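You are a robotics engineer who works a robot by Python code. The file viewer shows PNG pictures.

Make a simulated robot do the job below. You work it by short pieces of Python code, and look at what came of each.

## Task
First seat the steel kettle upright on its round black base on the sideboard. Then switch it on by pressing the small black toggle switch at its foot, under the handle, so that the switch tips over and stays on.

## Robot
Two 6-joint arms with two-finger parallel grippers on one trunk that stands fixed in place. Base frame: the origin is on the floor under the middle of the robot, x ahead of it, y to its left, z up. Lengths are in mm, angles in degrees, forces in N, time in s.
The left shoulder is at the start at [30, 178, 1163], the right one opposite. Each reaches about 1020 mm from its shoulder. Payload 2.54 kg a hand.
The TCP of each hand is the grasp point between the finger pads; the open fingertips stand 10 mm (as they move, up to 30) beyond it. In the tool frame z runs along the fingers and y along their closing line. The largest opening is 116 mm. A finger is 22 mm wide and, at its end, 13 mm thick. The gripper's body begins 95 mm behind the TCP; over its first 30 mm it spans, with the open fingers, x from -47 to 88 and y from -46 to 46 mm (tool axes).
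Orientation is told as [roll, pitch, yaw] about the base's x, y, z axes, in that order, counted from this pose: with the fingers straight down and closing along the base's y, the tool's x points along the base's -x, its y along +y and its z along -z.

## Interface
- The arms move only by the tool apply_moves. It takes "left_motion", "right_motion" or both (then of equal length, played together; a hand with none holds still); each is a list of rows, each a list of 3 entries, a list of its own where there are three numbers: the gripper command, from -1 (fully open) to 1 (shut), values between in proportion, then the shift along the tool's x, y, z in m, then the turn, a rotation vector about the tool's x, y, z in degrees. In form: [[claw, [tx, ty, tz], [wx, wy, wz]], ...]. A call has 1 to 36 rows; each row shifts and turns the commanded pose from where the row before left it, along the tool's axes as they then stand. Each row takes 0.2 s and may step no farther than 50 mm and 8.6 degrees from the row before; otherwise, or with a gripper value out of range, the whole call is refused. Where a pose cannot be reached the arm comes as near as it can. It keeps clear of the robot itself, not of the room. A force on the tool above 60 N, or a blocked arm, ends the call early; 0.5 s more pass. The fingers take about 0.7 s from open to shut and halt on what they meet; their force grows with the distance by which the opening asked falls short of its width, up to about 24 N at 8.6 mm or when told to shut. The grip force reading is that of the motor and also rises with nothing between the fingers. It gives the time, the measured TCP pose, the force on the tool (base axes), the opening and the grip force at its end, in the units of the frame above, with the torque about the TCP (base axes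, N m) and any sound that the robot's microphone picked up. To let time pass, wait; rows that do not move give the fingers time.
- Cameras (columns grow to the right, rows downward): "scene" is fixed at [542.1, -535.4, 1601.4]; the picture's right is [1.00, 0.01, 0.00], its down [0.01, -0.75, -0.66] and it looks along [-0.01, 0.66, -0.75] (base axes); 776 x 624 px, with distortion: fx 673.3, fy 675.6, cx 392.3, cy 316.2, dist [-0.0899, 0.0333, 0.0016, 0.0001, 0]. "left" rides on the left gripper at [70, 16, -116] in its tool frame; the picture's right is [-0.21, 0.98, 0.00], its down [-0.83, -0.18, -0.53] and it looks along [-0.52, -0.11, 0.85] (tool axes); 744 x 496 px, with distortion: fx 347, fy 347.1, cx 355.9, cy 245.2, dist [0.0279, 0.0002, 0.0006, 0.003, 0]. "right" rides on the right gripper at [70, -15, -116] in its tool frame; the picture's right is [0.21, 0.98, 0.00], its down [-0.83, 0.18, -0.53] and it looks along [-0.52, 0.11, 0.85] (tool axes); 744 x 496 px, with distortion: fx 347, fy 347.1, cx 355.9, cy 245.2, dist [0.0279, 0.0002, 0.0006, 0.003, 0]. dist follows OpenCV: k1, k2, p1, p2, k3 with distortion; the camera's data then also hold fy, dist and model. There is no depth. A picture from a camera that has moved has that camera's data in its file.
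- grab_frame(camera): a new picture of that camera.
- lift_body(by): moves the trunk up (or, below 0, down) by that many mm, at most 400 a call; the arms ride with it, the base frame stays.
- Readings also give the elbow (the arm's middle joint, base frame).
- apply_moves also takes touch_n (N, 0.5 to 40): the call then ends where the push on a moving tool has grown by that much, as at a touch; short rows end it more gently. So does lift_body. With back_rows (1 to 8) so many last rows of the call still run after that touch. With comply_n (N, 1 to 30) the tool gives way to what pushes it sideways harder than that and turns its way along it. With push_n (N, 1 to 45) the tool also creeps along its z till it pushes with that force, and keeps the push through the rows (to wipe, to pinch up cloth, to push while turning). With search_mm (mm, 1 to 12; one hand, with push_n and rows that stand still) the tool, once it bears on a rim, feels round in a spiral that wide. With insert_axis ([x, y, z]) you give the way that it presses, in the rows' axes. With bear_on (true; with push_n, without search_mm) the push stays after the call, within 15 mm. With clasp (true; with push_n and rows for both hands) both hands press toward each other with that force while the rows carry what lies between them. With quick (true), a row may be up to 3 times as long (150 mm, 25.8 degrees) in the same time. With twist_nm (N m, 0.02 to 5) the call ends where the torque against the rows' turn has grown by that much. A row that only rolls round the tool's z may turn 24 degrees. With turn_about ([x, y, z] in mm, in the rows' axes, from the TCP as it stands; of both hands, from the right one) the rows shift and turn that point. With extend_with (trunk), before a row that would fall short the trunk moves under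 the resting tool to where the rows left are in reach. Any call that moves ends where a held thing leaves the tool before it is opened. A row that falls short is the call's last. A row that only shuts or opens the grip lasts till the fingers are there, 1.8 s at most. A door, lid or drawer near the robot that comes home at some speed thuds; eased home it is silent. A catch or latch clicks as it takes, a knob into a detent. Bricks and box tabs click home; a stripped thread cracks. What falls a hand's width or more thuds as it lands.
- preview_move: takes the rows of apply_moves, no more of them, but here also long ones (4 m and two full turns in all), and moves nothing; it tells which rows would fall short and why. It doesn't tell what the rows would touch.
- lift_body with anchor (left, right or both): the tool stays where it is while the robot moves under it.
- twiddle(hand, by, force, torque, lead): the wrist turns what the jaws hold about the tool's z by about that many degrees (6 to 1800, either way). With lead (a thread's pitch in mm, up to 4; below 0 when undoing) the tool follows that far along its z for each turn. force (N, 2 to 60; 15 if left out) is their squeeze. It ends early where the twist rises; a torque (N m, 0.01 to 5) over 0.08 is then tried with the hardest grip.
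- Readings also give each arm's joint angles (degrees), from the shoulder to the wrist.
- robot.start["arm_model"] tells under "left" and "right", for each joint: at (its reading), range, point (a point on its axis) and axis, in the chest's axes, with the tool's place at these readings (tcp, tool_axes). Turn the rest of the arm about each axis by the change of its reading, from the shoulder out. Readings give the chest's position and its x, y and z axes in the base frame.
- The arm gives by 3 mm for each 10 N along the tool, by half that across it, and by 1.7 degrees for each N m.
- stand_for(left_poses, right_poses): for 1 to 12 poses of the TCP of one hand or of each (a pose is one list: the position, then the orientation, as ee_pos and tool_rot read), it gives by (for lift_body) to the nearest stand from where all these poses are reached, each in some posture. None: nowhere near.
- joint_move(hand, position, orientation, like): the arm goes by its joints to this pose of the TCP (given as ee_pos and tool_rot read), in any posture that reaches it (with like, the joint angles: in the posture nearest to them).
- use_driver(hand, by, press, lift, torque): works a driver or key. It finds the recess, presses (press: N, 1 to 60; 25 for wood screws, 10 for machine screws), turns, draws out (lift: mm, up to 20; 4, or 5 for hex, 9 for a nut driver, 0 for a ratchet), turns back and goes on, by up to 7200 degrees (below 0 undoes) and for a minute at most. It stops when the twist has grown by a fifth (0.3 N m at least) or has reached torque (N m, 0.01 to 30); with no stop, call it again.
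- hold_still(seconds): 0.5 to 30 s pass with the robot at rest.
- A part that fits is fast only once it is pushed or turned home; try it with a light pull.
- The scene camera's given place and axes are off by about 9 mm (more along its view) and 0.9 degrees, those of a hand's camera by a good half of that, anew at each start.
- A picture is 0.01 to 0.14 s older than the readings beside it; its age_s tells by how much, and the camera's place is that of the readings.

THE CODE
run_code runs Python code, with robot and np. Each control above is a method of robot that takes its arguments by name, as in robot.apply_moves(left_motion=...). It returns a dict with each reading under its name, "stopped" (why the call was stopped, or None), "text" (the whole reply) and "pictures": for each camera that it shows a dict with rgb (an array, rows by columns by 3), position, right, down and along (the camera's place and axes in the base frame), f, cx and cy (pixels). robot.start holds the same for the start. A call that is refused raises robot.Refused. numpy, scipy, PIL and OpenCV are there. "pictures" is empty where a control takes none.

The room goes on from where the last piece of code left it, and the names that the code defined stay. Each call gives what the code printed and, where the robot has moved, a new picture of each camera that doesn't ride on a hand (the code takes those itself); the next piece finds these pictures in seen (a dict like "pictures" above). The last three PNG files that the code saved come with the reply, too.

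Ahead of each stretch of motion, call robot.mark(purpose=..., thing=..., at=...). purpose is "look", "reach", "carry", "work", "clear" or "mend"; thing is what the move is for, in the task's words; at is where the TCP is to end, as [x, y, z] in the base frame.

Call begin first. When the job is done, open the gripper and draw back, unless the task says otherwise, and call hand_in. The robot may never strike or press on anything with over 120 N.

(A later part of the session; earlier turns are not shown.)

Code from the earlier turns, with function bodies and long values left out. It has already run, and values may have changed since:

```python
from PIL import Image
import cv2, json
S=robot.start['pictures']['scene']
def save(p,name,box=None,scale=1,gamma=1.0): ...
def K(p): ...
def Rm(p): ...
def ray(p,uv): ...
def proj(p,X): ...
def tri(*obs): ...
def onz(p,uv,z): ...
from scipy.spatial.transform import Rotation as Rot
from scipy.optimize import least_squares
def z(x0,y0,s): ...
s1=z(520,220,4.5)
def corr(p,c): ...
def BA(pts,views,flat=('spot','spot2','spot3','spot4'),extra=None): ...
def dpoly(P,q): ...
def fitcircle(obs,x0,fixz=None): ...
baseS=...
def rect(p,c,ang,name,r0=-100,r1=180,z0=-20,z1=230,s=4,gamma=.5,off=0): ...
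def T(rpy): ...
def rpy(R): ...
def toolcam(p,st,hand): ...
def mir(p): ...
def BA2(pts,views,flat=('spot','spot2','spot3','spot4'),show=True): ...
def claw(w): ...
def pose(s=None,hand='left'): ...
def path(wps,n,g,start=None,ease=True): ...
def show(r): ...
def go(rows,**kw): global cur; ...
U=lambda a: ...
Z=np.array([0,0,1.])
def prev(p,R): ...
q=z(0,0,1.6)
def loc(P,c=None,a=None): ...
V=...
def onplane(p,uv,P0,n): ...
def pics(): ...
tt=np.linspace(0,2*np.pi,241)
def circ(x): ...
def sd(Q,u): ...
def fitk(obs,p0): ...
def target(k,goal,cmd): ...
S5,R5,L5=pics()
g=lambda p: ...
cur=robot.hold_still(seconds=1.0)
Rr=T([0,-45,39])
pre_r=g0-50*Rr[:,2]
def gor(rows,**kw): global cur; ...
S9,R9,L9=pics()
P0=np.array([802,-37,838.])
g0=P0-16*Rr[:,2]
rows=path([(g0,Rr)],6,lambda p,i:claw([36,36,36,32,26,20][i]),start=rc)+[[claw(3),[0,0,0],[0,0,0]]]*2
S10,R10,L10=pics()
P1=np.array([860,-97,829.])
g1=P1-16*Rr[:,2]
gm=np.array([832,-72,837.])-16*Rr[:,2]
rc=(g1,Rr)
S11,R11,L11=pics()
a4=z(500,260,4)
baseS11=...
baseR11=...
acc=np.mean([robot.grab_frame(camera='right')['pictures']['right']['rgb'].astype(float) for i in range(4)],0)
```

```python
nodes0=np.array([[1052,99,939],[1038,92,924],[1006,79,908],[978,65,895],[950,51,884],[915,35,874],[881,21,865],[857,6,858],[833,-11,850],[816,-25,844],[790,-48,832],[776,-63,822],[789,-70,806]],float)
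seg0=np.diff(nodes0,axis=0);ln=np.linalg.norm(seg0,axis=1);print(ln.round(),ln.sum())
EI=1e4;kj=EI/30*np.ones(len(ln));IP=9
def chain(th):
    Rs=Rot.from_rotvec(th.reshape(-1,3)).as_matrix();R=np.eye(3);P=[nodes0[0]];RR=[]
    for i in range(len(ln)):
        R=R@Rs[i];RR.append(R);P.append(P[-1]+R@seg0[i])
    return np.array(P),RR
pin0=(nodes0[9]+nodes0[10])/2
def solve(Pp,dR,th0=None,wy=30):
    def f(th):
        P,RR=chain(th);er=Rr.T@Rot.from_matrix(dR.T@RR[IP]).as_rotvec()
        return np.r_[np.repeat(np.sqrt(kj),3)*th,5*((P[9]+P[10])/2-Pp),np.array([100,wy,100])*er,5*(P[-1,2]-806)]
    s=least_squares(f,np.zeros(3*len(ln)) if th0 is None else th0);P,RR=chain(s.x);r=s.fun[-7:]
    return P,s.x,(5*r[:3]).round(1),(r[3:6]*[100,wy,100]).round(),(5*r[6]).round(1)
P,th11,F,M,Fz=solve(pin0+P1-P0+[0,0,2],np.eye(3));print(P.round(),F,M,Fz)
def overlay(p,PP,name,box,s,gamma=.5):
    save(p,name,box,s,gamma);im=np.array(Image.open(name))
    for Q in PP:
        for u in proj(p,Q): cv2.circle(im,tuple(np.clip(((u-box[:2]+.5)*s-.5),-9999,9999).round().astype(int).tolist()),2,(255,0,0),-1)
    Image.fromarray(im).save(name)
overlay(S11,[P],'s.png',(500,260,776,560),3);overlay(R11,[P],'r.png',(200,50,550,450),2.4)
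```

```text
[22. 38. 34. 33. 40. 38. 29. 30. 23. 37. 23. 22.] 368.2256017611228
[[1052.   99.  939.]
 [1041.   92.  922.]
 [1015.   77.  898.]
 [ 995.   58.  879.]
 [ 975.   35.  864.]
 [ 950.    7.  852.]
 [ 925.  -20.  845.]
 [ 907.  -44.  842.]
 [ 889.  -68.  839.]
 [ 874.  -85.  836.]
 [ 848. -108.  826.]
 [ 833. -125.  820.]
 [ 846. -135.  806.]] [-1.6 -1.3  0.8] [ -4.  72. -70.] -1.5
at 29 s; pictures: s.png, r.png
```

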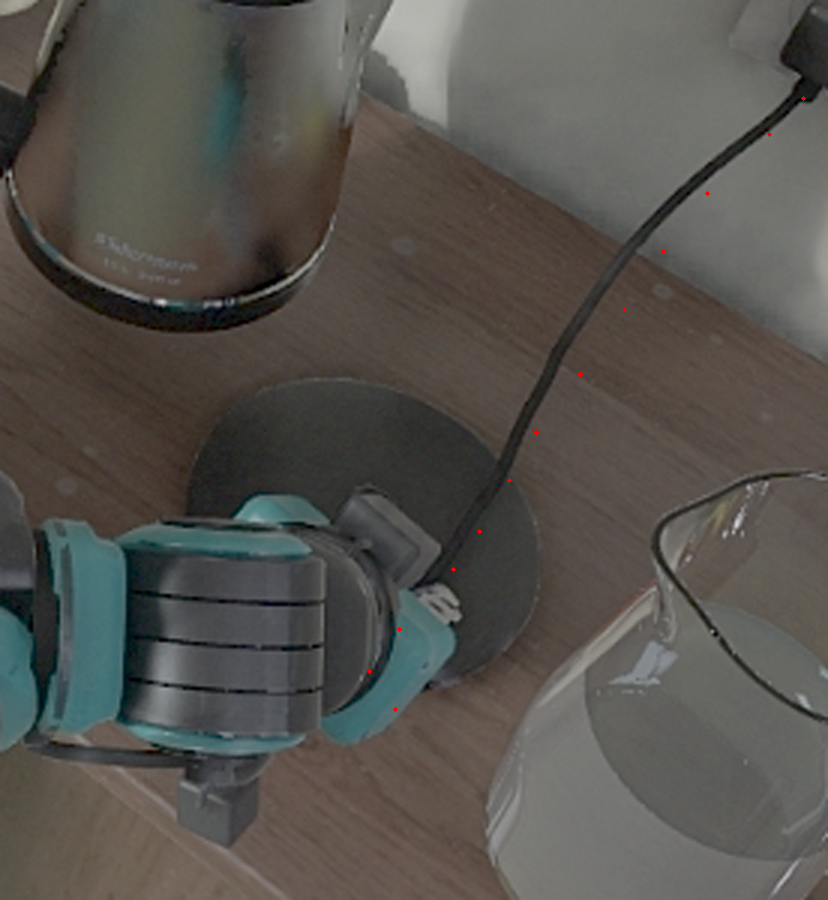

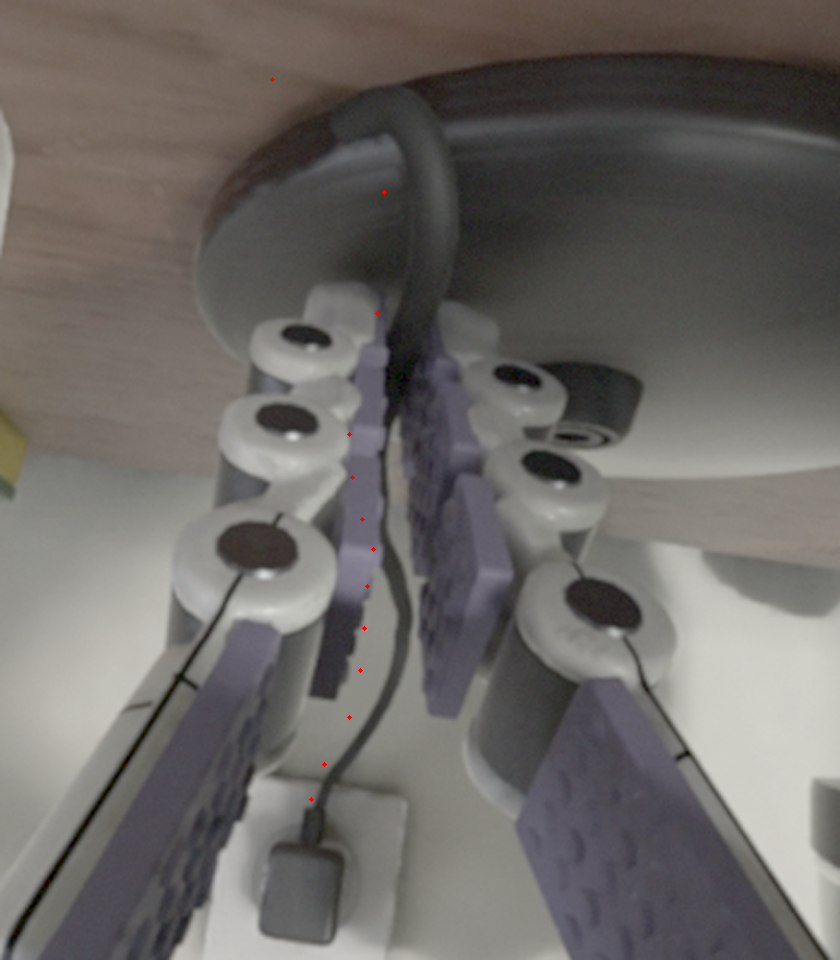

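```python
def boxpts(x,y,zr,n=4): return np.array(np.meshgrid(np.linspace(*x,n),np.linspace(*y,n),np.linspace(*zr,n))).reshape(3,-1).T
parts={'tip':boxpts((-12,12),(-15.5,15.5),(5,29)),'fing':boxpts((-15,15),(-22,22),(-50,8)),'link':boxpts((-13,13),(-36,36),(-95,-55)),
'body':boxpts((-30,30),(-42,42),(-200,-95)),'box':boxpts((-55,-30),(-20,20),(-165,-110)),'cam':boxpts((58,100),(-32,2),(-148,-108)),'wrist':boxpts((-48,48),(-48,48),(-290,-200))}
jug=np.array([927,-194.])
cax=np.array([0.956*np.cos(np.radians(41)),0.956*np.sin(np.radians(41)),0.292])
def cand(rho,psi,pit,E,verbose=True):
    dR=(Rot.from_rotvec(Z*psi,degrees=True)*Rot.from_rotvec(U(131)*pit,degrees=True)*Rot.from_rotvec(cax*rho,degrees=True)).as_matrix()
    Pp=np.array([*E,806])+dR@(pin0-nodes0[-1]);Rt=dR@Rr;tcp=Pp-16*Rt[:,2]
    return dR,Pp,Rt,tcp
def clear(tcp,Rt,Bc):
    o={}
    for n,Q in parts.items():
        W=Q@Rt.T+tcp;rk=np.interp(W[:,2],[812,860,1000],[76,76,56])
        o[n]=(int((np.linalg.norm(W[:,:2]-Bc,axis=1)-rk).min()),int(np.linalg.norm(W[:,:2]-jug,axis=1).min()-62),int(W[:,2].min()-799))
    return o
E=np.array([838,-85.]);Bc=E+80*U(84)[:2];print(Bc)
for rho,psi,pit in [(55,-30,0),(65,-30,0),(65,-45,0),(65,-60,0),(75,-30,15),(75,-45,15),(85,-35,25),(85,-45,25),(70,-55,15)]:
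    dR,Pp,Rt,tcp=cand(rho,psi,pit,E)
    P,th,F,M,Fz=solve(Pp,dR,th11)
    print(rho,psi,pit,'pinch',Pp.round(),'back az/el',np.degrees(np.arctan2(-Rt[1,2],-Rt[0,2])).round(),np.degrees(np.arcsin(-Rt[2,2])).round(),'F',F,'M',M)
    print('   r',np.linalg.norm(P[5:,:2]-Bc,axis=1).round(),'z',P[5:,2].round(),'jug',(np.linalg.norm(P[:,:2]-jug,axis=1).min()-62).round())
    print('   ',clear(tcp,Rt,Bc))
    print('   ',robot.preview_move(right_motion=path([(tcp,Rt)],20,claw(3),start=rc))['text'][:200])
```

```text
[846.36227706  -5.43824837]
55 -30 0 pinch [870. -87. 842.] back az/el -119.0 22.0 F [-2.4 -2.  -1.5] M [ 28.  30. -22.]
   r [136. 115. 103.  93.  88.  85.  89.  82.] z [850. 851. 852. 851. 847. 836. 826. 806.] jug 55.0
    {'tip': (-14, 36, 20), 'fing': (-3, 15, 21), 'link': (48, 10, 34), 'body': (85, 8, 35), 'box': (113, 3, 88), 'cam': (109, 89, 13), 'wrist': (186, 77, 60)}
    right hand would fall short: row 10, 13 (row 10: joint 2 at its end (1 is at the shoulder); short by 3.0 mm and 4.0 degrees; the last pose is in reach with the trunk moved by -100.0 mm; with extend_wi
65 -30 0 pinch [872. -91. 840.] back az/el -115.0 14.0 F [-2.4 -2.  -1.2] M [ 31.  31. -21.]
   r [133. 114. 105.  97.  93.  89.  92.  82.] z [852. 853. 852. 850. 846. 835. 825. 806.] jug 51.0
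    {'tip': (-9, 33, 19), 'fing': (4, 8, 17), 'link': (60, 3, 21), 'body': (98, 2, 18), 'box': (127, 0, 67), 'cam': (117, 83, 0), 'wrist': (202, 80, 31)}
    right hand would fall short: row 8, 9, 10, 11, 12, 13, 14, 15 (row 8: joint 2 at its end (1 is at the shoulder); short by 2.0 mm and 3.0 degrees; the last pose is in reach with the trunk moved by -200
65 -45 0 pinch [869. -99. 840.] back az/el -130.0 14.0 F [-1.4 -0.8 -0.8] M [-16.  45. -73.]
   r [129. 117. 113. 108. 103.  93.  92.  82.] z [878. 872. 863. 853. 846. 835. 825. 806.] jug 39.0
    {'tip': (-2, 28, 19), 'fing': (6, 20, 17), 'link': (57, 24, 21), 'body': (91, 35, 18), 'box': (127, 34, 67), 'cam': (109, 111, 0), 'wrist': (194, 116, 31)}
    right hand would fall short: row 10 (row 10: joint 2 at its end (1 is at the shoulder); short by 2.0 mm and 5.0 degrees; the last pose is in reach with the trunk moved by -100.0 mm; with extend_with t
65 -60 0 pinch [ 864. -107.  840.] back az/el -145.0 14.0 F [5.9 8.9 1.5] M [-153.  233. -303.]
   r [114. 102. 102. 107. 109.  99.  98.  91.] z [882. 871. 862. 852. 845. 836. 826. 806.] jug 35.0
    {'tip': (5, 27, 19), 'fing': (9, 23, 17), 'link': (52, 48, 21), 'body': (82, 68, 18), 'box': (124, 68, 67), 'cam': (98, 135, 0), 'wrist': (182, 150, 31)}
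    right hand would fall short: row 14, 16 (row 14: joint 2 at its end (1 is at the shoulder); short by 2.0 mm and 5.0 degrees; the last pose is in reach with the trunk moved by -50.0 mm; with extend_wit
75 -30 15 pinch [880. -93. 828.] back az/el -108.0 14.0 F [-2.  -1.6 -0.9] M [ 28.  29. -40.]
   r [141. 123. 114. 105.  99.  93.  94.  82.] z [842. 836. 833. 830. 829. 828. 824. 806.] jug 46.0
    {'tip': (-2, 29, 9), 'fing': (10, -2, 8), 'link': (66, -3, 9), 'body': (101, -8, 11), 'box': (135, -18, 43), 'cam': (118, 76, 15), 'wrist': (205, 59, 28)}
    right hand would fall short: row 7, 8, 9, 10, 11, 12, 13, 14, 15, 16 (row 7: joint 2 at its end (1 is at the shoulder); short by 2.0 mm and 4.0 degrees; no clear posture reaches the last pose from her
75 -45 15 pinch [ 876. -104.  828.] back az/el -123.0 14.0 F [-0.3  0.9  0.1] M [ -37.   92. -131.]
   r [130. 119. 116. 113. 110.  99.  97.  85.] z [865. 854. 844. 834. 829. 828. 824. 806.] jug 34.0
    {'tip': (6, 22, 9), 'fing': (16, 12, 8), 'link': (67, 17, 9), 'body': (98, 21, 11), 'box': (138, 17, 43), 'cam': (112, 104, 15), 'wrist': (199, 96, 28)}
    right hand would fall short: row 8, 9, 10, 11, 12, 13 (row 8: joint 2 at its end (1 is at the shoulder); short by 2.0 mm and 4.0 degrees; the last pose is in reach with the trunk moved by -200.0 mm; w
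85 -35 25 pinch [ 882. -100.  818.] back az/el -111.0 10.0 F [-0.9 -0.1  0. ] M [ -14.   66. -109.]
   r [135. 122. 117. 111. 107.  99.  98.  83.] z [850. 837. 826. 818. 816. 820. 821. 806.] jug 38.0
    {'tip': (6, 25, 0), 'fing': (20, -2, -2), 'link': (75, -2, -5), 'body': (109, -10, -6), 'box': (144, -8, 14), 'cam': (119, 79, 14), 'wrist': (211, 74, 2)}
    right hand would fall short: row 7, 8, 9, 10, 11, 12, 13, 14, 15, 16 (row 7: joint 2 at its end (1 is at the shoulder); short by 4.0 mm and 6.0 degrees; no clear posture reaches the last pose from her
85 -45 25 pinch [ 879. -108.  818.] back az/el -121.0 10.0 F [3.6 6.3 3.6] M [ -95.  215. -234.]
   r [123. 111. 110. 111. 112. 105. 105.  90.] z [861. 846. 834. 822. 816. 820. 821. 806.] jug 32.0
    {'tip': (13, 20, 0), 'fing': (24, 6, -2), 'link': (77, 8, -5), 'body': (108, 12, -6), 'box': (146, 16, 14), 'cam': (114, 98, 14), 'wrist': (207, 98, 2)}
    right hand would fall short: row 7, 8, 9, 10, 11, 12, 13, 14, 15, 16, 17 (row 7: joint 2 at its end (1 is at the shoulder); short by 3.0 mm and 3.0 degrees; the last pose is in reach with the trunk mo
70 -55 15 pinch [ 873. -108.  830.] back az/el -134.0 18.0 F [5.2 8.5 3.1] M [-152.  226. -315.]
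   r [120. 109. 108. 111. 113. 103. 101.  91.] z [871. 858. 847. 836. 830. 830. 825. 806.] jug 30.0
    {'tip': (9, 22, 10), 'fing': (16, 18, 10), 'link': (60, 33, 16), 'body': (88, 39, 20), 'box': (132, 37, 56), 'cam': (101, 121, 22), 'wrist': (185, 113, 44)}
    right hand would fall short: row 10, 11, 12, 13, 17 (row 10: joint 2 at its end (1 is at the shoulder); short by 3.0 mm and 3.0 degrees; the last pose is in reach with the trunk moved by -50.0 mm; wit
at 29 s; pictures: scene
```

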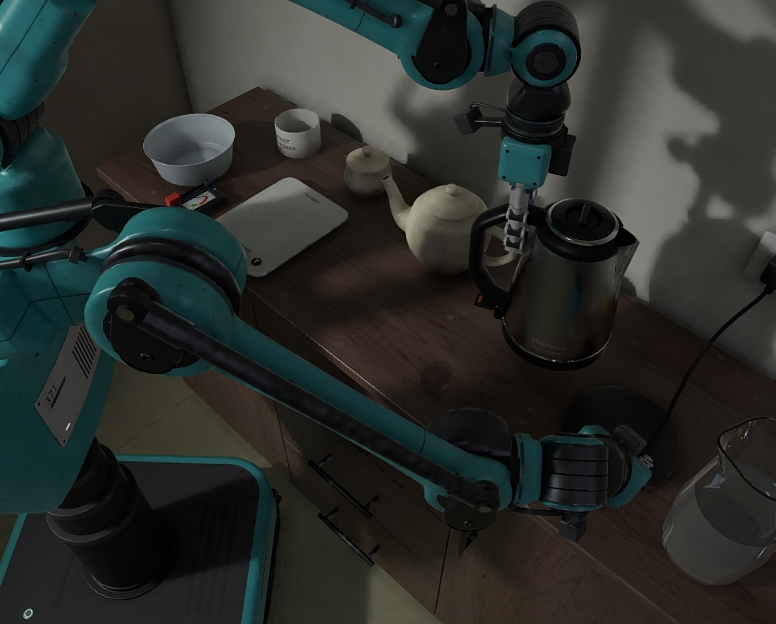

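```python
def j2(tcp,Rt):
    W=tcp-245*Rt[:,2];d=np.hypot(W[0]-34,W[1]+178)-100;dz=W[2]-1162;D=np.hypot(d,dz)
    return np.degrees(np.arctan2(d,dz)-np.arccos(np.clip((353.6**2+D*D-326**2)/(2*353.6*D),-1,1)))-.9,D
def drag(Es,th=-93.):
    for A_,B_ in zip(Es[:-1],Es[1:]):
        v=(np.array(B_)-A_)/20
        for i in range(20): th+=np.degrees(v@U(th+90)[:2]/160)
    return np.array(Es[-1])-80*U(th)[:2],th+117.5
E11=np.array([844.5,-126.])
for E in [(838,-70),(842,-58)]:
  Bc,rot=drag([E11,E]);print('E',E,'base',Bc.round(),rot.round(1));out=[]
  for rho in range(35,85,5):
    for psi in range(-90,-30,5):
      for pit in range(0,35,5):
        dR,Pp,Rt,tcp=cand(rho,psi,pit,E);o=np.array(list(clear(tcp,Rt,Bc).values())).min(0)
        n1=np.linalg.norm((np.array([*E,806])+dR@(nodes0[-2]-nodes0[-1]))[:2]-Bc)-78.5
        if j2(tcp,Rt)[0]<82 and o[1]>15: out.append((min(o[0],o[2],n1*1.3)+psi*.05,rho,psi,pit,o,n1.round(),j2(tcp,Rt)[0].round()))
  out.sort(key=lambda t:-t[0])
  for t in out[:7]:
    dR,Pp,Rt,tcp=cand(*t[1:4],E);P,th,F,M,Fz=solve(Pp,dR,th11)
    print(t[1:],'F',F,'M',M,'r',np.linalg.norm(P[4:,:2]-Bc,axis=1).round(),'z',P[4:,2].round())
```

```text
E (838, -70) base [848.   9.] 20.5
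(65, -75, 10, array([16, 33, 13]), np.float64(9.0), np.float64(81.0)) F [14.4 19.1  6. ] M [-356.  384. -559.] r [131. 113. 104. 106. 113. 118. 106. 103.  96.] z [890. 876. 863. 853. 842. 835. 834. 827. 806.]
(65, -80, 10, array([17, 33, 13]), np.float64(8.0), np.float64(80.0)) F [29.6 36.5 13.2] M [-639.  568. -810.] r [129. 110. 100. 102. 110. 117. 109. 109. 103.] z [891. 876. 863. 852. 841. 834. 835. 827. 806.]
(60, -65, 15, array([10, 31, 10]), np.float64(9.0), np.float64(81.0)) F [1.5 3.5 0.5] M [-122.  127. -259.] r [140. 126. 119. 120. 120. 117.  99.  92.  86.] z [884. 871. 859. 848. 838. 832. 832. 827. 806.]
(70, -90, 10, array([21, 34, 12]), np.float64(8.0), np.float64(82.0)) F [ 90.7 101.8  46.5] M [-1456.  1041. -1124.] r [126. 104.  93.  93. 101. 111. 118. 125. 118.] z [891. 877. 863. 853. 841. 834. 836. 827. 806.]
(60, -70, 10, array([11, 33, 13]), np.float64(8.0), np.float64(80.0)) F [3.9 6.5 1. ] M [-175.  183. -338.] r [136. 120. 112. 114. 118. 118. 100.  94.  88.] z [888. 876. 864. 854. 843. 837. 834. 827. 806.]
(60, -70, 15, array([13, 32, 10]), np.float64(8.0), np.float64(80.0)) F [5.5 8.7 2.3] M [-215.  209. -402.] r [136. 120. 112. 114. 118. 119. 102.  95.  89.] z [886. 872. 860. 849. 838. 832. 832. 827. 806.]
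(65, -70, 15, array([15, 32, 10]), np.float64(10.0), np.float64(82.0)) F [ 7.8 11.4  3.7] M [-241.  279. -431.] r [134. 118. 109. 111. 117. 119. 105. 100.  92.] z [887. 872. 859. 848. 837. 830. 832. 826. 806.]
E (842, -58) base [850.  22.] 21.8
(65, -75, 10, array([16, 41, 13]), np.float64(9.0), np.float64(82.0)) F [1.3 3.2 0.2] M [-116.  157. -239.] r [137. 126. 122. 125. 126. 123. 103.  94.  87.] z [887. 875. 864. 854. 843. 836. 833. 826. 806.]
(60, -65, 15, array([11, 39, 10]), np.float64(9.0), np.float64(81.0)) F [-1.   0.2 -0.6] M [ -52.   59. -136.] r [151. 143. 137. 134. 128. 119.  98.  90.  83.] z [879. 867. 856. 846. 837. 833. 831. 827. 806.]
(65, -80, 10, array([17, 41, 13]), np.float64(8.0), np.float64(81.0)) F [4.2 6.8 1.2] M [-183.  233. -339.] r [133. 120. 115. 119. 124. 124. 104.  96.  89.] z [888. 876. 864. 853. 842. 836. 833. 826. 806.]
(60, -70, 15, array([14, 39, 10]), np.float64(8.0), np.float64(80.0)) F [-0.1  1.4 -0.3] M [ -86.   91. -191.] r [145. 136. 131. 131. 128. 122. 100.  90.  84.] z [882. 869. 858. 848. 837. 832. 831. 827. 806.]
(60, -70, 10, array([12, 40, 13]), np.float64(8.0), np.float64(80.0)) F [-0.5  0.9 -0.6] M [ -73.   82. -164.] r [145. 136. 131. 131. 127. 120.  99.  90.  84.] z [885. 874. 863. 854. 843. 837. 833. 827. 806.]
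(60, -75, 15, array([15, 40, 10]), np.float64(8.0), np.float64(79.0)) F [1.4 3.4 0.3] M [-133.  137. -269.] r [139. 129. 124. 127. 128. 124. 102.  92.  86.] z [884. 871. 859. 849. 838. 832. 832. 827. 806.]
(65, -75, 15, array([18, 40, 10]), np.float64(9.0), np.float64(81.0)) F [2.2 4.3 0.8] M [-139.  178. -280.] r [137. 126. 121. 124. 127. 124. 104.  95.  87.] z [885. 871. 859. 848. 837. 831. 831. 826. 806.]
at 29 s; pictures: none, as the robot has not moved
```

```python
Ef=np.array([840,-62.]);Es=(P1-(pin0-nodes0[-1]))[:2]
off0=rc[0]-cand(0,0,0,Es)[3];print(Es,off0)
def at(u):
    ue=np.sin(np.pi/2*min(1,u/.9))*.5+.5*min(1,u/.9)
    E=Es+(Ef-Es)*ue;dR,Pp,Rt,tcp=cand(60*u,-65*u,12*u**3,E)
    return tcp+off0*max(0,1-u/.4),Rt,E,dR,Pp+off0*max(0,1-u/.4)
th=th11
for u in np.linspace(0,1,11):
    tcp,Rt,E,dR,Pp=at(u);Bc,rot=drag([Es,E]);P,th,F,M,Fz=solve(Pp,dR,th);o=clear(tcp,Rt,Bc)
    print(round(u,1),Bc.round(),'tip',o['tip'],'fing',o['fing'],'cam',o['cam'],'jug',min(v[1] for v in o.values()),'j2',j2(tcp,Rt)[0].round(),F,M,'r',np.linalg.norm(P[5:,:2]-Bc,axis=1).round())
def rows_from(poses,g):
    return [[float(g),(A_[1].T@(B_[0]-A_[0])/1000).tolist(),Rot.from_matrix(A_[1].T@B_[1]).as_rotvec(degrees=True).tolist()] for A_,B_ in zip(poses[:-1],poses[1:])]
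us=np.linspace(0,1,25);rowsA=rows_from([at(u)[:2] for u in us],1)
print(robot.preview_move(right_motion=rowsA)['text'])
```

```text
[ 846.  -130.5] [ 0.  0. -9.]
0.0 [850. -51.] tip (-48, 40, 12) fing (-49, 33, 25) cam (81, 85, 46) jug 25 j2 77.0 [-1.4 -1.1  1.3] [  5.  82. -75.] r [114.  79.  57.  42.  42.  58.  77.  87.]
0.1 [850. -41.] tip (-42, 41, 14) fing (-44, 33, 26) cam (81, 86, 47) jug 23 j2 77.0 [-1.9 -1.5  0.5] [ -1.  90. -62.] r [119.  85.  64.  51.  49.  61.  77.  86.]
0.2 [850. -31.] tip (-36, 42, 16) fing (-37, 33, 28) cam (81, 90, 47) jug 21 j2 78.0 [-2.2 -1.7 -0.2] [ -1.  84. -44.] r [124.  92.  73.  60.  57.  64.  77.  84.]
0.3 [850. -22.] tip (-32, 44, 18) fing (-30, 33, 29) cam (82, 94, 47) jug 21 j2 78.0 [-2.3 -1.8 -1. ] [  3.  65. -27.] r [130. 100.  83.  69.  64.  67.  78.  82.]
0.4 [850. -14.] tip (-28, 44, 20) fing (-25, 34, 29) cam (83, 99, 46) jug 23 j2 78.0 [-2.4 -1.9 -2. ] [  7.  31. -18.] r [138. 111.  94.  79.  72.  71.  78.  80.]
0.5 [850.  -6.] tip (-22, 45, 20) fing (-21, 34, 28) cam (84, 106, 43) jug 23 j2 78.0 [-2.4 -1.8 -1.8] [ 17.  24. -13.] r [144. 120. 104.  89.  80.  74.  79.  80.]
0.6 [850.   2.] tip (-17, 45, 19) fing (-15, 36, 26) cam (85, 113, 40) jug 26 j2 79.0 [-2.3 -1.7 -1.5] [ 20.  17. -13.] r [150. 128. 113.  98.  88.  79.  80.  80.]
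0.7 [850.   8.] tip (-10, 45, 18) fing (-9, 37, 24) cam (87, 121, 37) jug 31 j2 79.0 [-2.2 -1.5 -1.3] [ 16.  13. -21.] r [152. 134. 121. 106.  96.  83.  82.  81.]
0.8 [850.  13.] tip (-4, 45, 16) fing (-3, 38, 21) cam (88, 129, 34) jug 38 j2 80.0 [-2.  -1.2 -1.1] [  2.  14. -40.] r [151. 137. 127. 114. 103.  88.  84.  81.]
0.9 [850.  17.] tip (2, 45, 14) fing (3, 39, 18) cam (88, 137, 32) jug 39 j2 80.0 [-1.7 -0.7 -0.9] [-20.  26. -76.] r [147. 137. 130. 120. 110.  92.  86.  81.]
1.0 [850.  17.] tip (9, 42, 12) fing (10, 37, 15) cam (86, 144, 30) jug 37 j2 81.0 [-0.6  0.7 -0.5] [ -63.   72. -152.] r [136. 129. 128. 124. 117.  98.  90.  83.]
every row is in reach
at 29 s; pictures: scene
```

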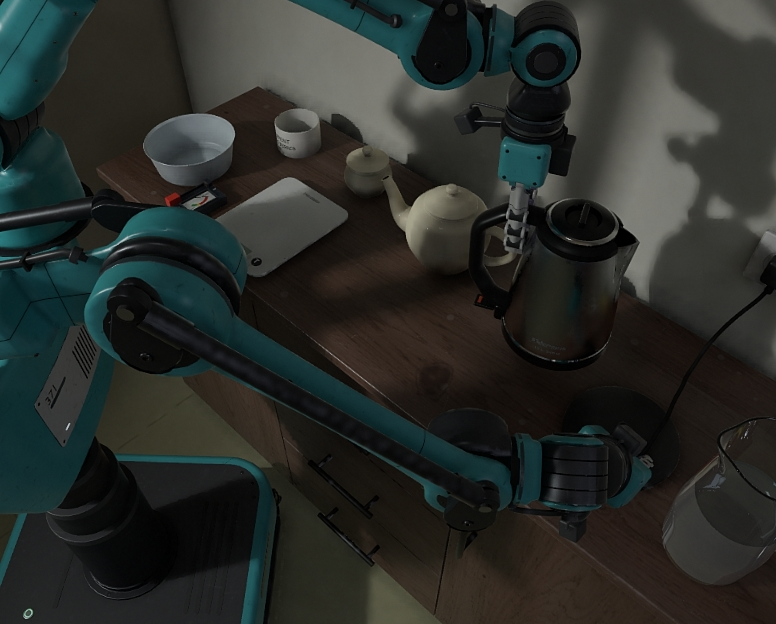

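```python
robot.mark(purpose='mend',thing="round black base and its cord",at=at(1)[0].tolist())
gor([[1,[0,0,0],[0,0,0]]]+rowsA[:14],touch_n=9);rc=at(us[14])[:2];print(cur['stopped'],rc[0],rpy(rc[1]))
S12,R12,L12=pics()
save(R12,'r.png',None,1.6,0.6);save(S12,'s.png',(500,260,776,560),4,0.5)
```

```text
t: 33.1
left_ee_pos: [696.2, 101.6, 1039.4]
left_tool_rot: [0.3, -1.9, -20.8]
left_wrist_force: [0.3, 0.5, -10.3]
left_moment: [0.27, 0.61, 0.01]
left_gripper_width: 20.3
left_grasp_force: 21.2
left_joint angles: [-6.3, 45.4, 0.0, 111.9, 0.2, 87.8, -14.4]
left_elbow: [277.9, 150.6, 1412.5]
right_ee_pos: [862.9, -82.5, 854.3]
right_tool_rot: [43.0, -35.5, -17.4]
right_wrist_force: [-1.4, -1.2, -1.3]
right_moment: [-0.04, 0.01, 0.08]
right_gripper_width: 5.0
right_grasp_force: 24.2
right_joint angles: [2.8, 78.3, 0.0, 134.6, 43.1, 54.1, -14.5]
right_elbow: [376.2, -196.7, 1233.5]
right joints allow a turn about the tool's z of: [180.0, -150.0]
trunk travel left (down, up): [-211.0, 329.0]
chest position: [7.2, 0.7, 1161.2]
chest axes: [[1.0, 0.0, -0.0055], [0.0, 1.0, 0.0002], [0.0055, -0.0002, 1.0]]
None [864.06882073 -84.62662393 851.38568082] [ 42.99046861 -35.54016206 -17.76605776]
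at 33 s; pictures: scene, r.png, s.png
```

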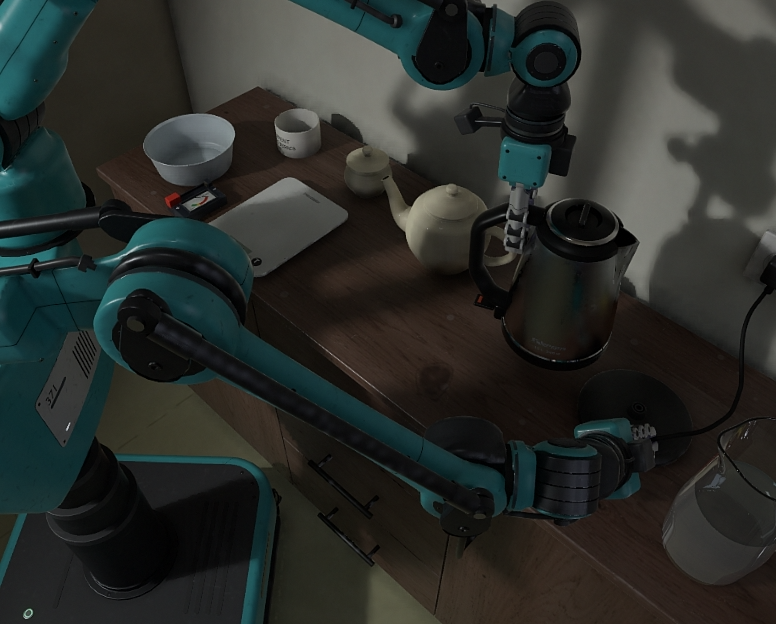

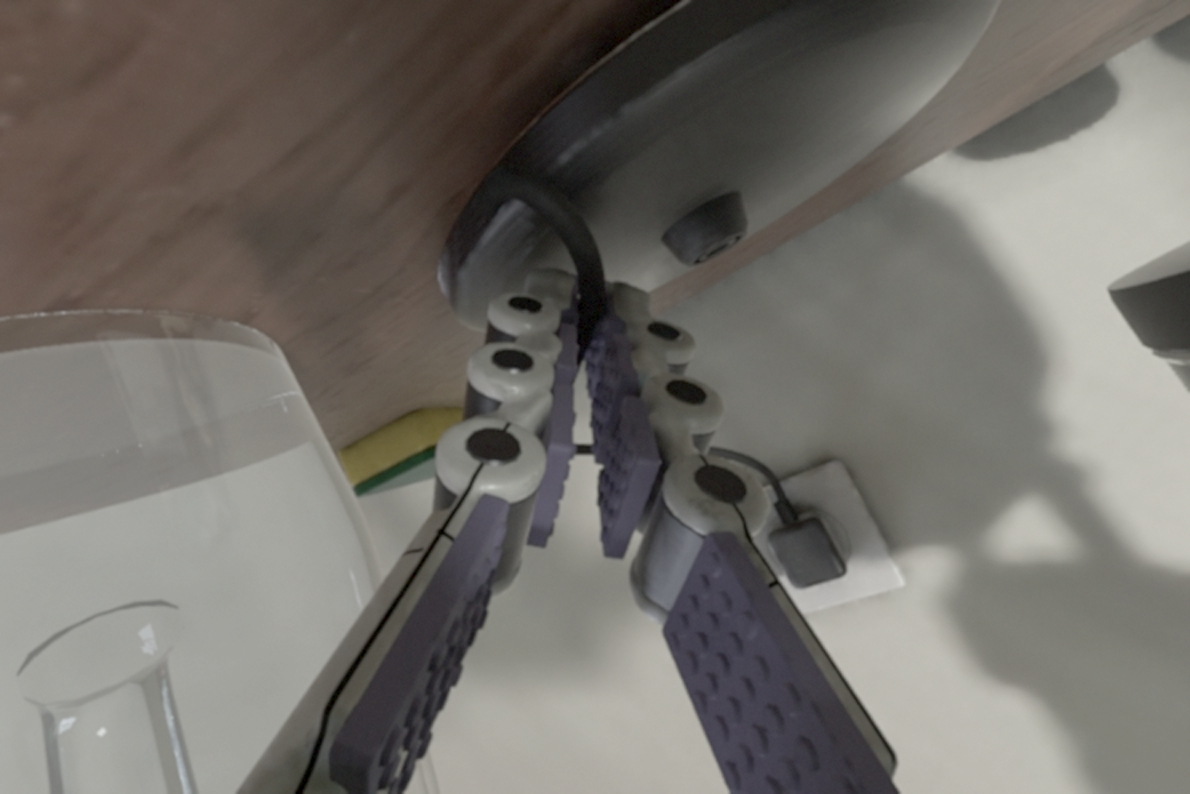

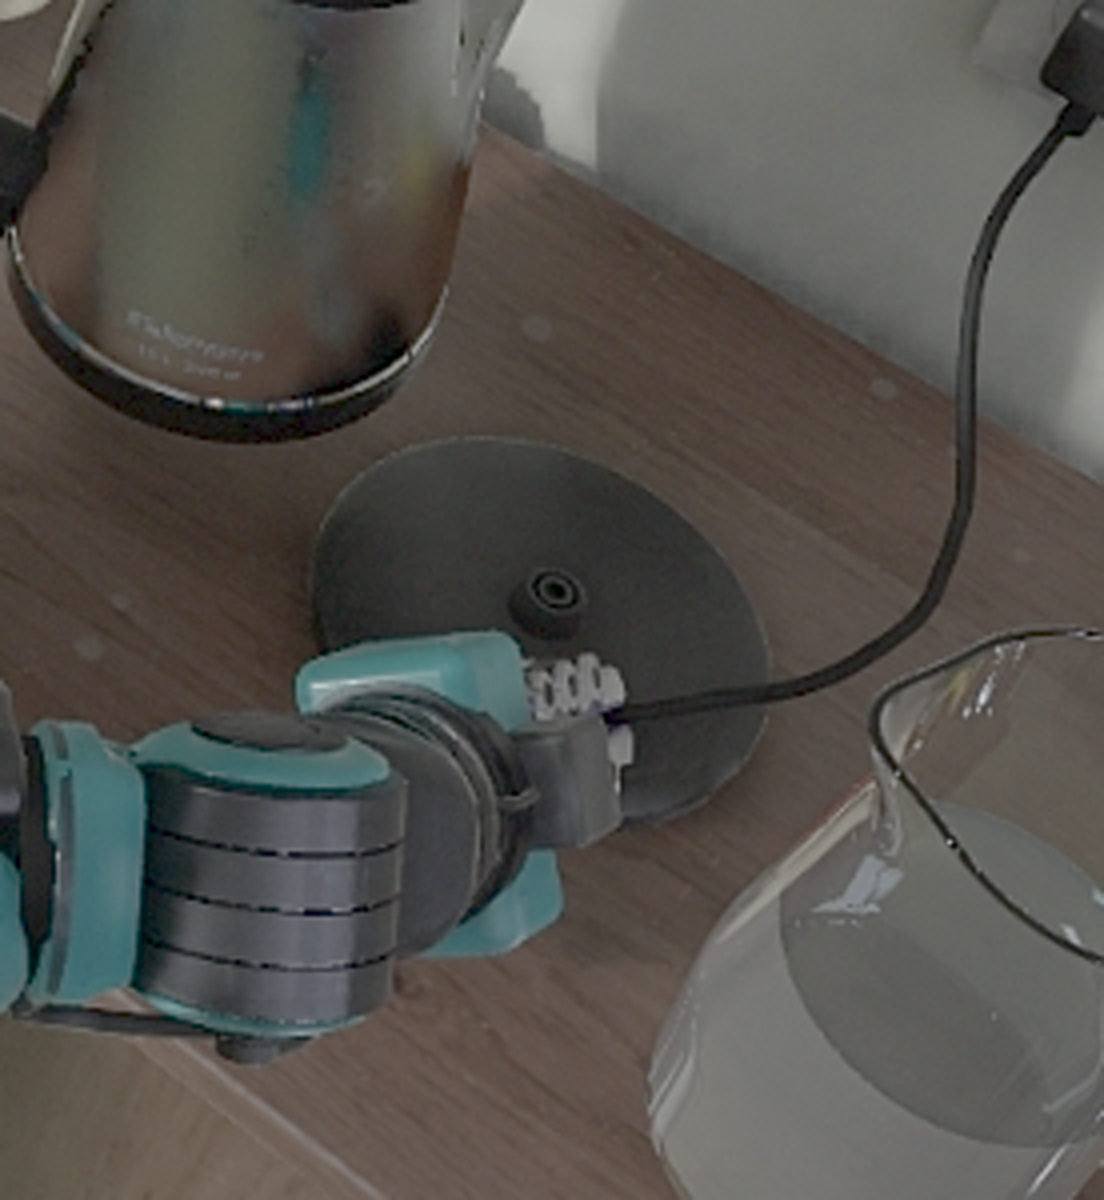

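```python
rimM=np.c_[79.7*np.cos(tt),79.7*np.sin(tt),0*tt]
def fitb(obs,pegs,x0,fix=False):
    def f(x):
        R=Rot.from_rotvec([x[3],x[4],0],degrees=True).as_matrix();r=[]
        for p,uv,w,dz in obs: Q=proj(p,(rimM+dz*Z)@R.T+x[:3]);r+=[w*sd(Q,u) for u in uv]
        for p,uv,w in pegs: r+=list(w*(proj(p,x[:3]+R[:,2]*16)[0]-uv))
        if fix: r+=[(x[2]-811)*10,x[3]*10,x[4]*10]
        return np.array(r)
    s=least_squares(f,np.r_[x0,0,0],jac=lambda x:np.array([(f(x+d)-f(x-d))/.1 for d in np.eye(5)*.05]).T);print('base',s.x.round(1),'rms',np.sqrt((s.fun**2).mean()).round(2));return s.x
bS=[a4(*p) for p in [(313,600),(322,530),(380,465),(480,436),(580,455),(690,528),(750,615),(768,690),(745,765),(700,802)]]
bR=[q(*p) for p in [(997,5),(960,65),(880,143),(780,210),(680,280),(470,325),(440,280)]]
b12=fitb([(S12,bS,1,0),(R12,bR,.3,0)],[(S12,a4(553,590),1),(R12,q(716,248),.3)],[870,-20,815])
b12s=fitb([(S12,bS,1,0)],[(S12,a4(553,590),1)],[870,-20,815])
fitb([(V['S'],baseS,1,0)],[(V['S'],s1(354,808),1)],[824,0,811])
def rimangle(p,uv,x):
    R=Rot.from_rotvec([x[3],x[4],0],degrees=True).as_matrix();A_=np.arange(-150,-50,.5);W=np.array([R@(79.7*U(t)-5*Z)+x[:3] for t in A_]);e_=np.linalg.norm(proj(p,W)-uv,axis=1);i=e_.argmin();return A_[i],W[i].round(1),e_[i].round(1)
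print(rimangle(R12,q(488,200),b12))
R=Rot.from_rotvec([b12[3],b12[4],0],degrees=True).as_matrix()
R12['rgb']=np.mean([robot.grab_frame(camera='right')['pictures']['right']['rgb'].astype(float) for i in range(3)],0)
overlay(R12,[rimM[::5]@R.T+b12[:3]],'r.png',(250,0,640,260),3);save(R12,'r2.png',(260,60,420,220),6,0.45)
```

```text
base [871.7 -20.5 817.9  -1.4   2.6] rms 0.87
base [873.2 -18.4 815.   -1.4   4.2] rms 0.55
base [822.9  -2.8 813.4  -0.6   1.2] rms 0.38
(np.float64(-110.0), array([844.3, -95.4, 816. ]), np.float64(16.9))
at 33 s; pictures: r.png, r2.png
```

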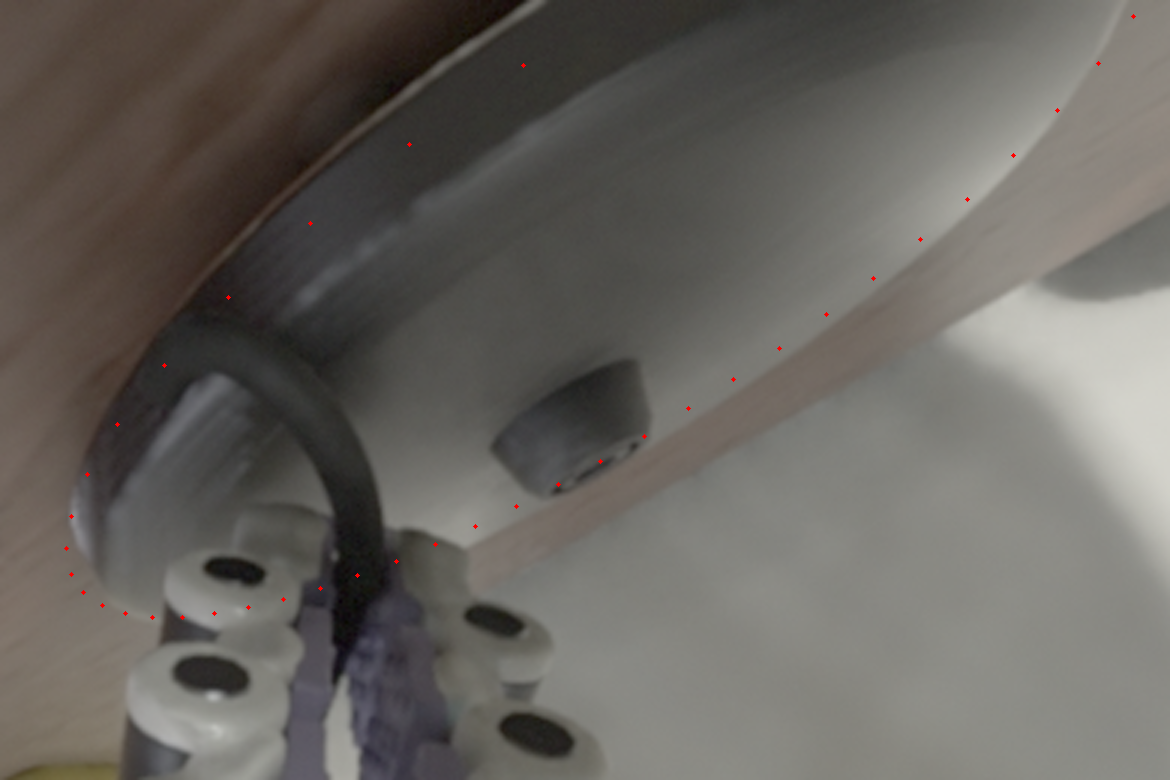

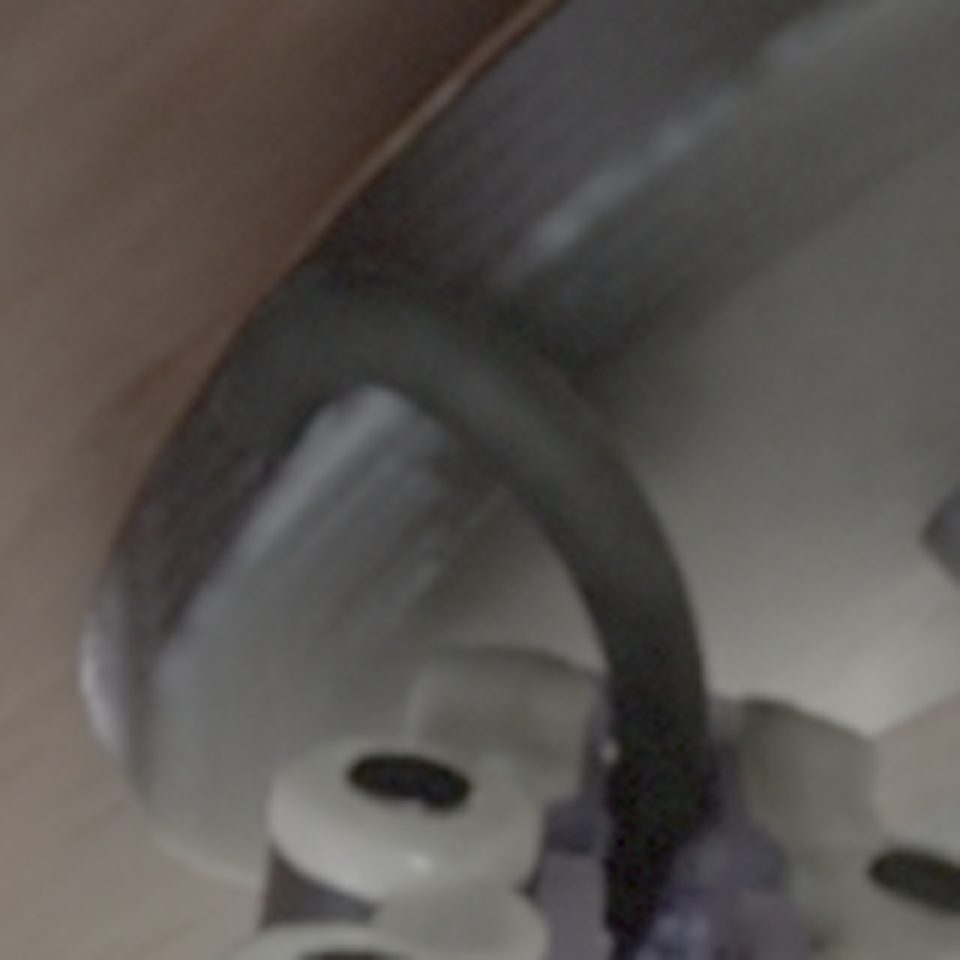

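```python
ms=[];fs=[]
for i in range(2):
    cur=robot.hold_still(seconds=0.5);ms.append(cur['right_moment']);fs.append(cur['right_mean force'])
print(fs,ms,cur['right_ee_pos'])
print([toolcam(p_,{'right_tool_rot':rpy(R_),'right_ee_pos':t_},'right')['position'].round(1) for p_,t_,R_ in ((R9,pre_r,Rr),(R10,g0,Rr),(R11,g1,Rr),(R12,*rc))])
s16=z(550,415,16);r9=z(230,40,4)
hookS=np.array([s16(*p) for p in [(445,590),(390,582),(335,555),(300,505),(300,455),(335,380),(400,295),(480,210),(600,90),(680,10)]])
hookS=hookS+(proj(V['S'],[790.9,-69.2,810])-proj(V['S'],[789,-71,810]))
for uv in [(395,103),(425,92),(455,84),(485,90),(505,115),(515,160),(517,220),(508,300),(497,400),(482,520),(460,620)]:
    o,d_=ray(R9,r9(*uv));ts=np.arange(100,350,.25);e_=[dpoly(hookS,u) for u in proj(V['S'],o+ts[:,None]*d_)];i=np.argmin(e_);print(uv,(o+ts[i]*d_).round(1),round(e_[i],1))
```

```text
[[-0.74, -0.27, -1.7], [-0.6, -1.08, -1.66]] [[0.0, -0.04, 0.04], [-0.01, 0.01, 0.04]] [863.2, -82.7, 854.6]
[array([  58.5,  -12.5, -109.3]), array([  59.7,  -12.2, -108. ]), array([  58.8,  -12.2, -109.6]), array([  59.6,  -11.6, -109.9])]
(395, 103) [786.6 -73.7 812.3] 0.9
(425, 92) [787.5 -69.4 807.2] 0.0
(455, 84) [782.9 -69.1 808.2] 0.0
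(485, 90) [778.9 -68.2 810.3] 0.0
(505, 115) [776.  -67.3 814.1] 0.0
(515, 160) [773.6 -67.1 820.4] 0.0
(517, 220) [773.8 -65.3 826.3] 0.0
(508, 300) [776.3 -62.4 833. ] 0.0
(497, 400) [786.  -52.7 836.7] 0.0
(482, 520) [807.5 -32.1 837.4] 0.0
(460, 620) [799.7 -40.5 856.5] 3.0
at 34 s; pictures: scene
```

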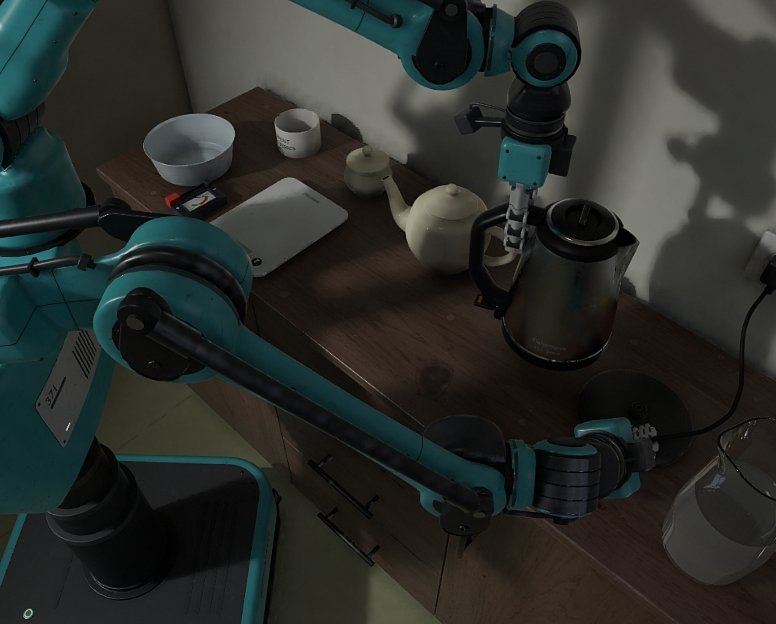

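```python
import time
hook0=np.array([[802,-37,838],[793,-45.5,834],[784,-54,830],[777.5,-60.5,825.5],[775,-65,818],[778,-68,810.5],[788,-70,807.]])
hs=np.diff(hook0,axis=0);hl=np.linalg.norm(hs,axis=1);B0=np.array([825,-0.5,799.])
wl=np.r_[hl[1]/2+4,(hl[1:-1]+hl[2:])/2,hl[-1]/2]
feet=np.array([78*U(t) for t in range(0,360,30)])
def hchain(th,Pp,dR):
    Rs=Rot.from_rotvec(th.reshape(-1,3)).as_matrix();R=dR;P=[Pp]
    for i in range(6):
        P.append(P[-1]+R@hs[i]);R=R@Rs[i]
    return np.array(P),P[-1]+R@(B0-hook0[-1]),R
def step(state,Pp,dR,EI,W,mu,hold=False):
    th,Fp,N=state;kk=np.repeat(np.sqrt(EI/wl),3);sl=np.ones(12)*2.
    for it in range(6):
        wf=np.sqrt(mu*(N+1e-4)/np.maximum(sl,.05)) if not hold else np.ones(12)*2
        def f(x):
            P,c,R=hchain(x,Pp,dR);Fw=feet@R.T+c
            return np.r_[kk*x,np.sqrt(2*W*max(c[2]-799+300,1)),(np.minimum(Fw[:,2]-799,0) if not hold else Fw[:,2]-799)*1.0,((Fw-Fp)[:,:2]*wf[:,None]).ravel()]
        th=least_squares(f,th,method='lm',max_nfev=300).x
        P,c,R=hchain(th,Pp,dR);Fw=feet@R.T+c;N=.5*N+.5*np.maximum(799-Fw[:,2],0);sl=np.linalg.norm((Fw-Fp)[:,:2],axis=1)
    return (th,Fw if not hold else Fp,N),P,c,R
def rep(state,P,c,R,W): return f"base {c.round(0)} rot {Rot.from_matrix(R).as_rotvec(degrees=True).round(1)} Fz {state[2].sum()-W:.1f}"
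def hist(EI,W,mu):
    s=(np.zeros(18),feet+B0,np.ones(12)*W/12)
    for u in np.linspace(.1,1,10): s,P,c,R=step(s,P0+(P1+[0,0,2]-P0)*np.array([u,u,u*u]),np.eye(3),EI,W,mu)
    o=rep(s,P,c,R,W);Pa=P
    for u in np.linspace(0,us[14],11)[1:]:
        tcp,Rt,E,dR,Pp=at(u);s,P,c,R=step(s,Pp+[0,0,2],dR,EI,W,mu)
    print(EI,W,mu,o,'||',rep(s,P,c,R,W));return s,Pa,P
t0=time.time()
res={k:hist(*k) for k in [(2e3,3,.6),(4e3,3,.6),(1e4,3,.6),(4e3,3,1.)]}
print(time.time()-t0)
s,Pa,Pb=res[(4e3,3,.6)]
overlay(R11,[Pa],'r.png',(270,60,470,240),4);overlay(R12,[Pb],'r2.png',(270,60,470,240),4)
```

```text
2000.0 3 0.6 base [836. -39. 799.] rot [ 0.4 -0.  27.4] Fz 2.8 || base [849. -10. 800.] rot [-1.   0.5 31. ] Fz -1.4
4000.0 3 0.6 base [836. -43. 799.] rot [ 0.9 -0.1 30.3] Fz 4.8 || base [854.  -9. 800.] rot [-1.1  0.9 26.2] Fz -1.5
10000.0 3 0.6 base [844. -46. 799.] rot [ 2.6 -0.4 27.1] Fz 8.7 || base [878. -15. 801.] rot [0.3 2.4 6. ] Fz -1.4
4000.0 3 1.0 base [833. -40. 799.] rot [ 1.1  0.1 29.7] Fz 4.5 || base [846. -11. 801.] rot [-1.4  1.  31.9] Fz -1.3
2.2925543785095215
at 34 s; pictures: r.png, r2.png
```

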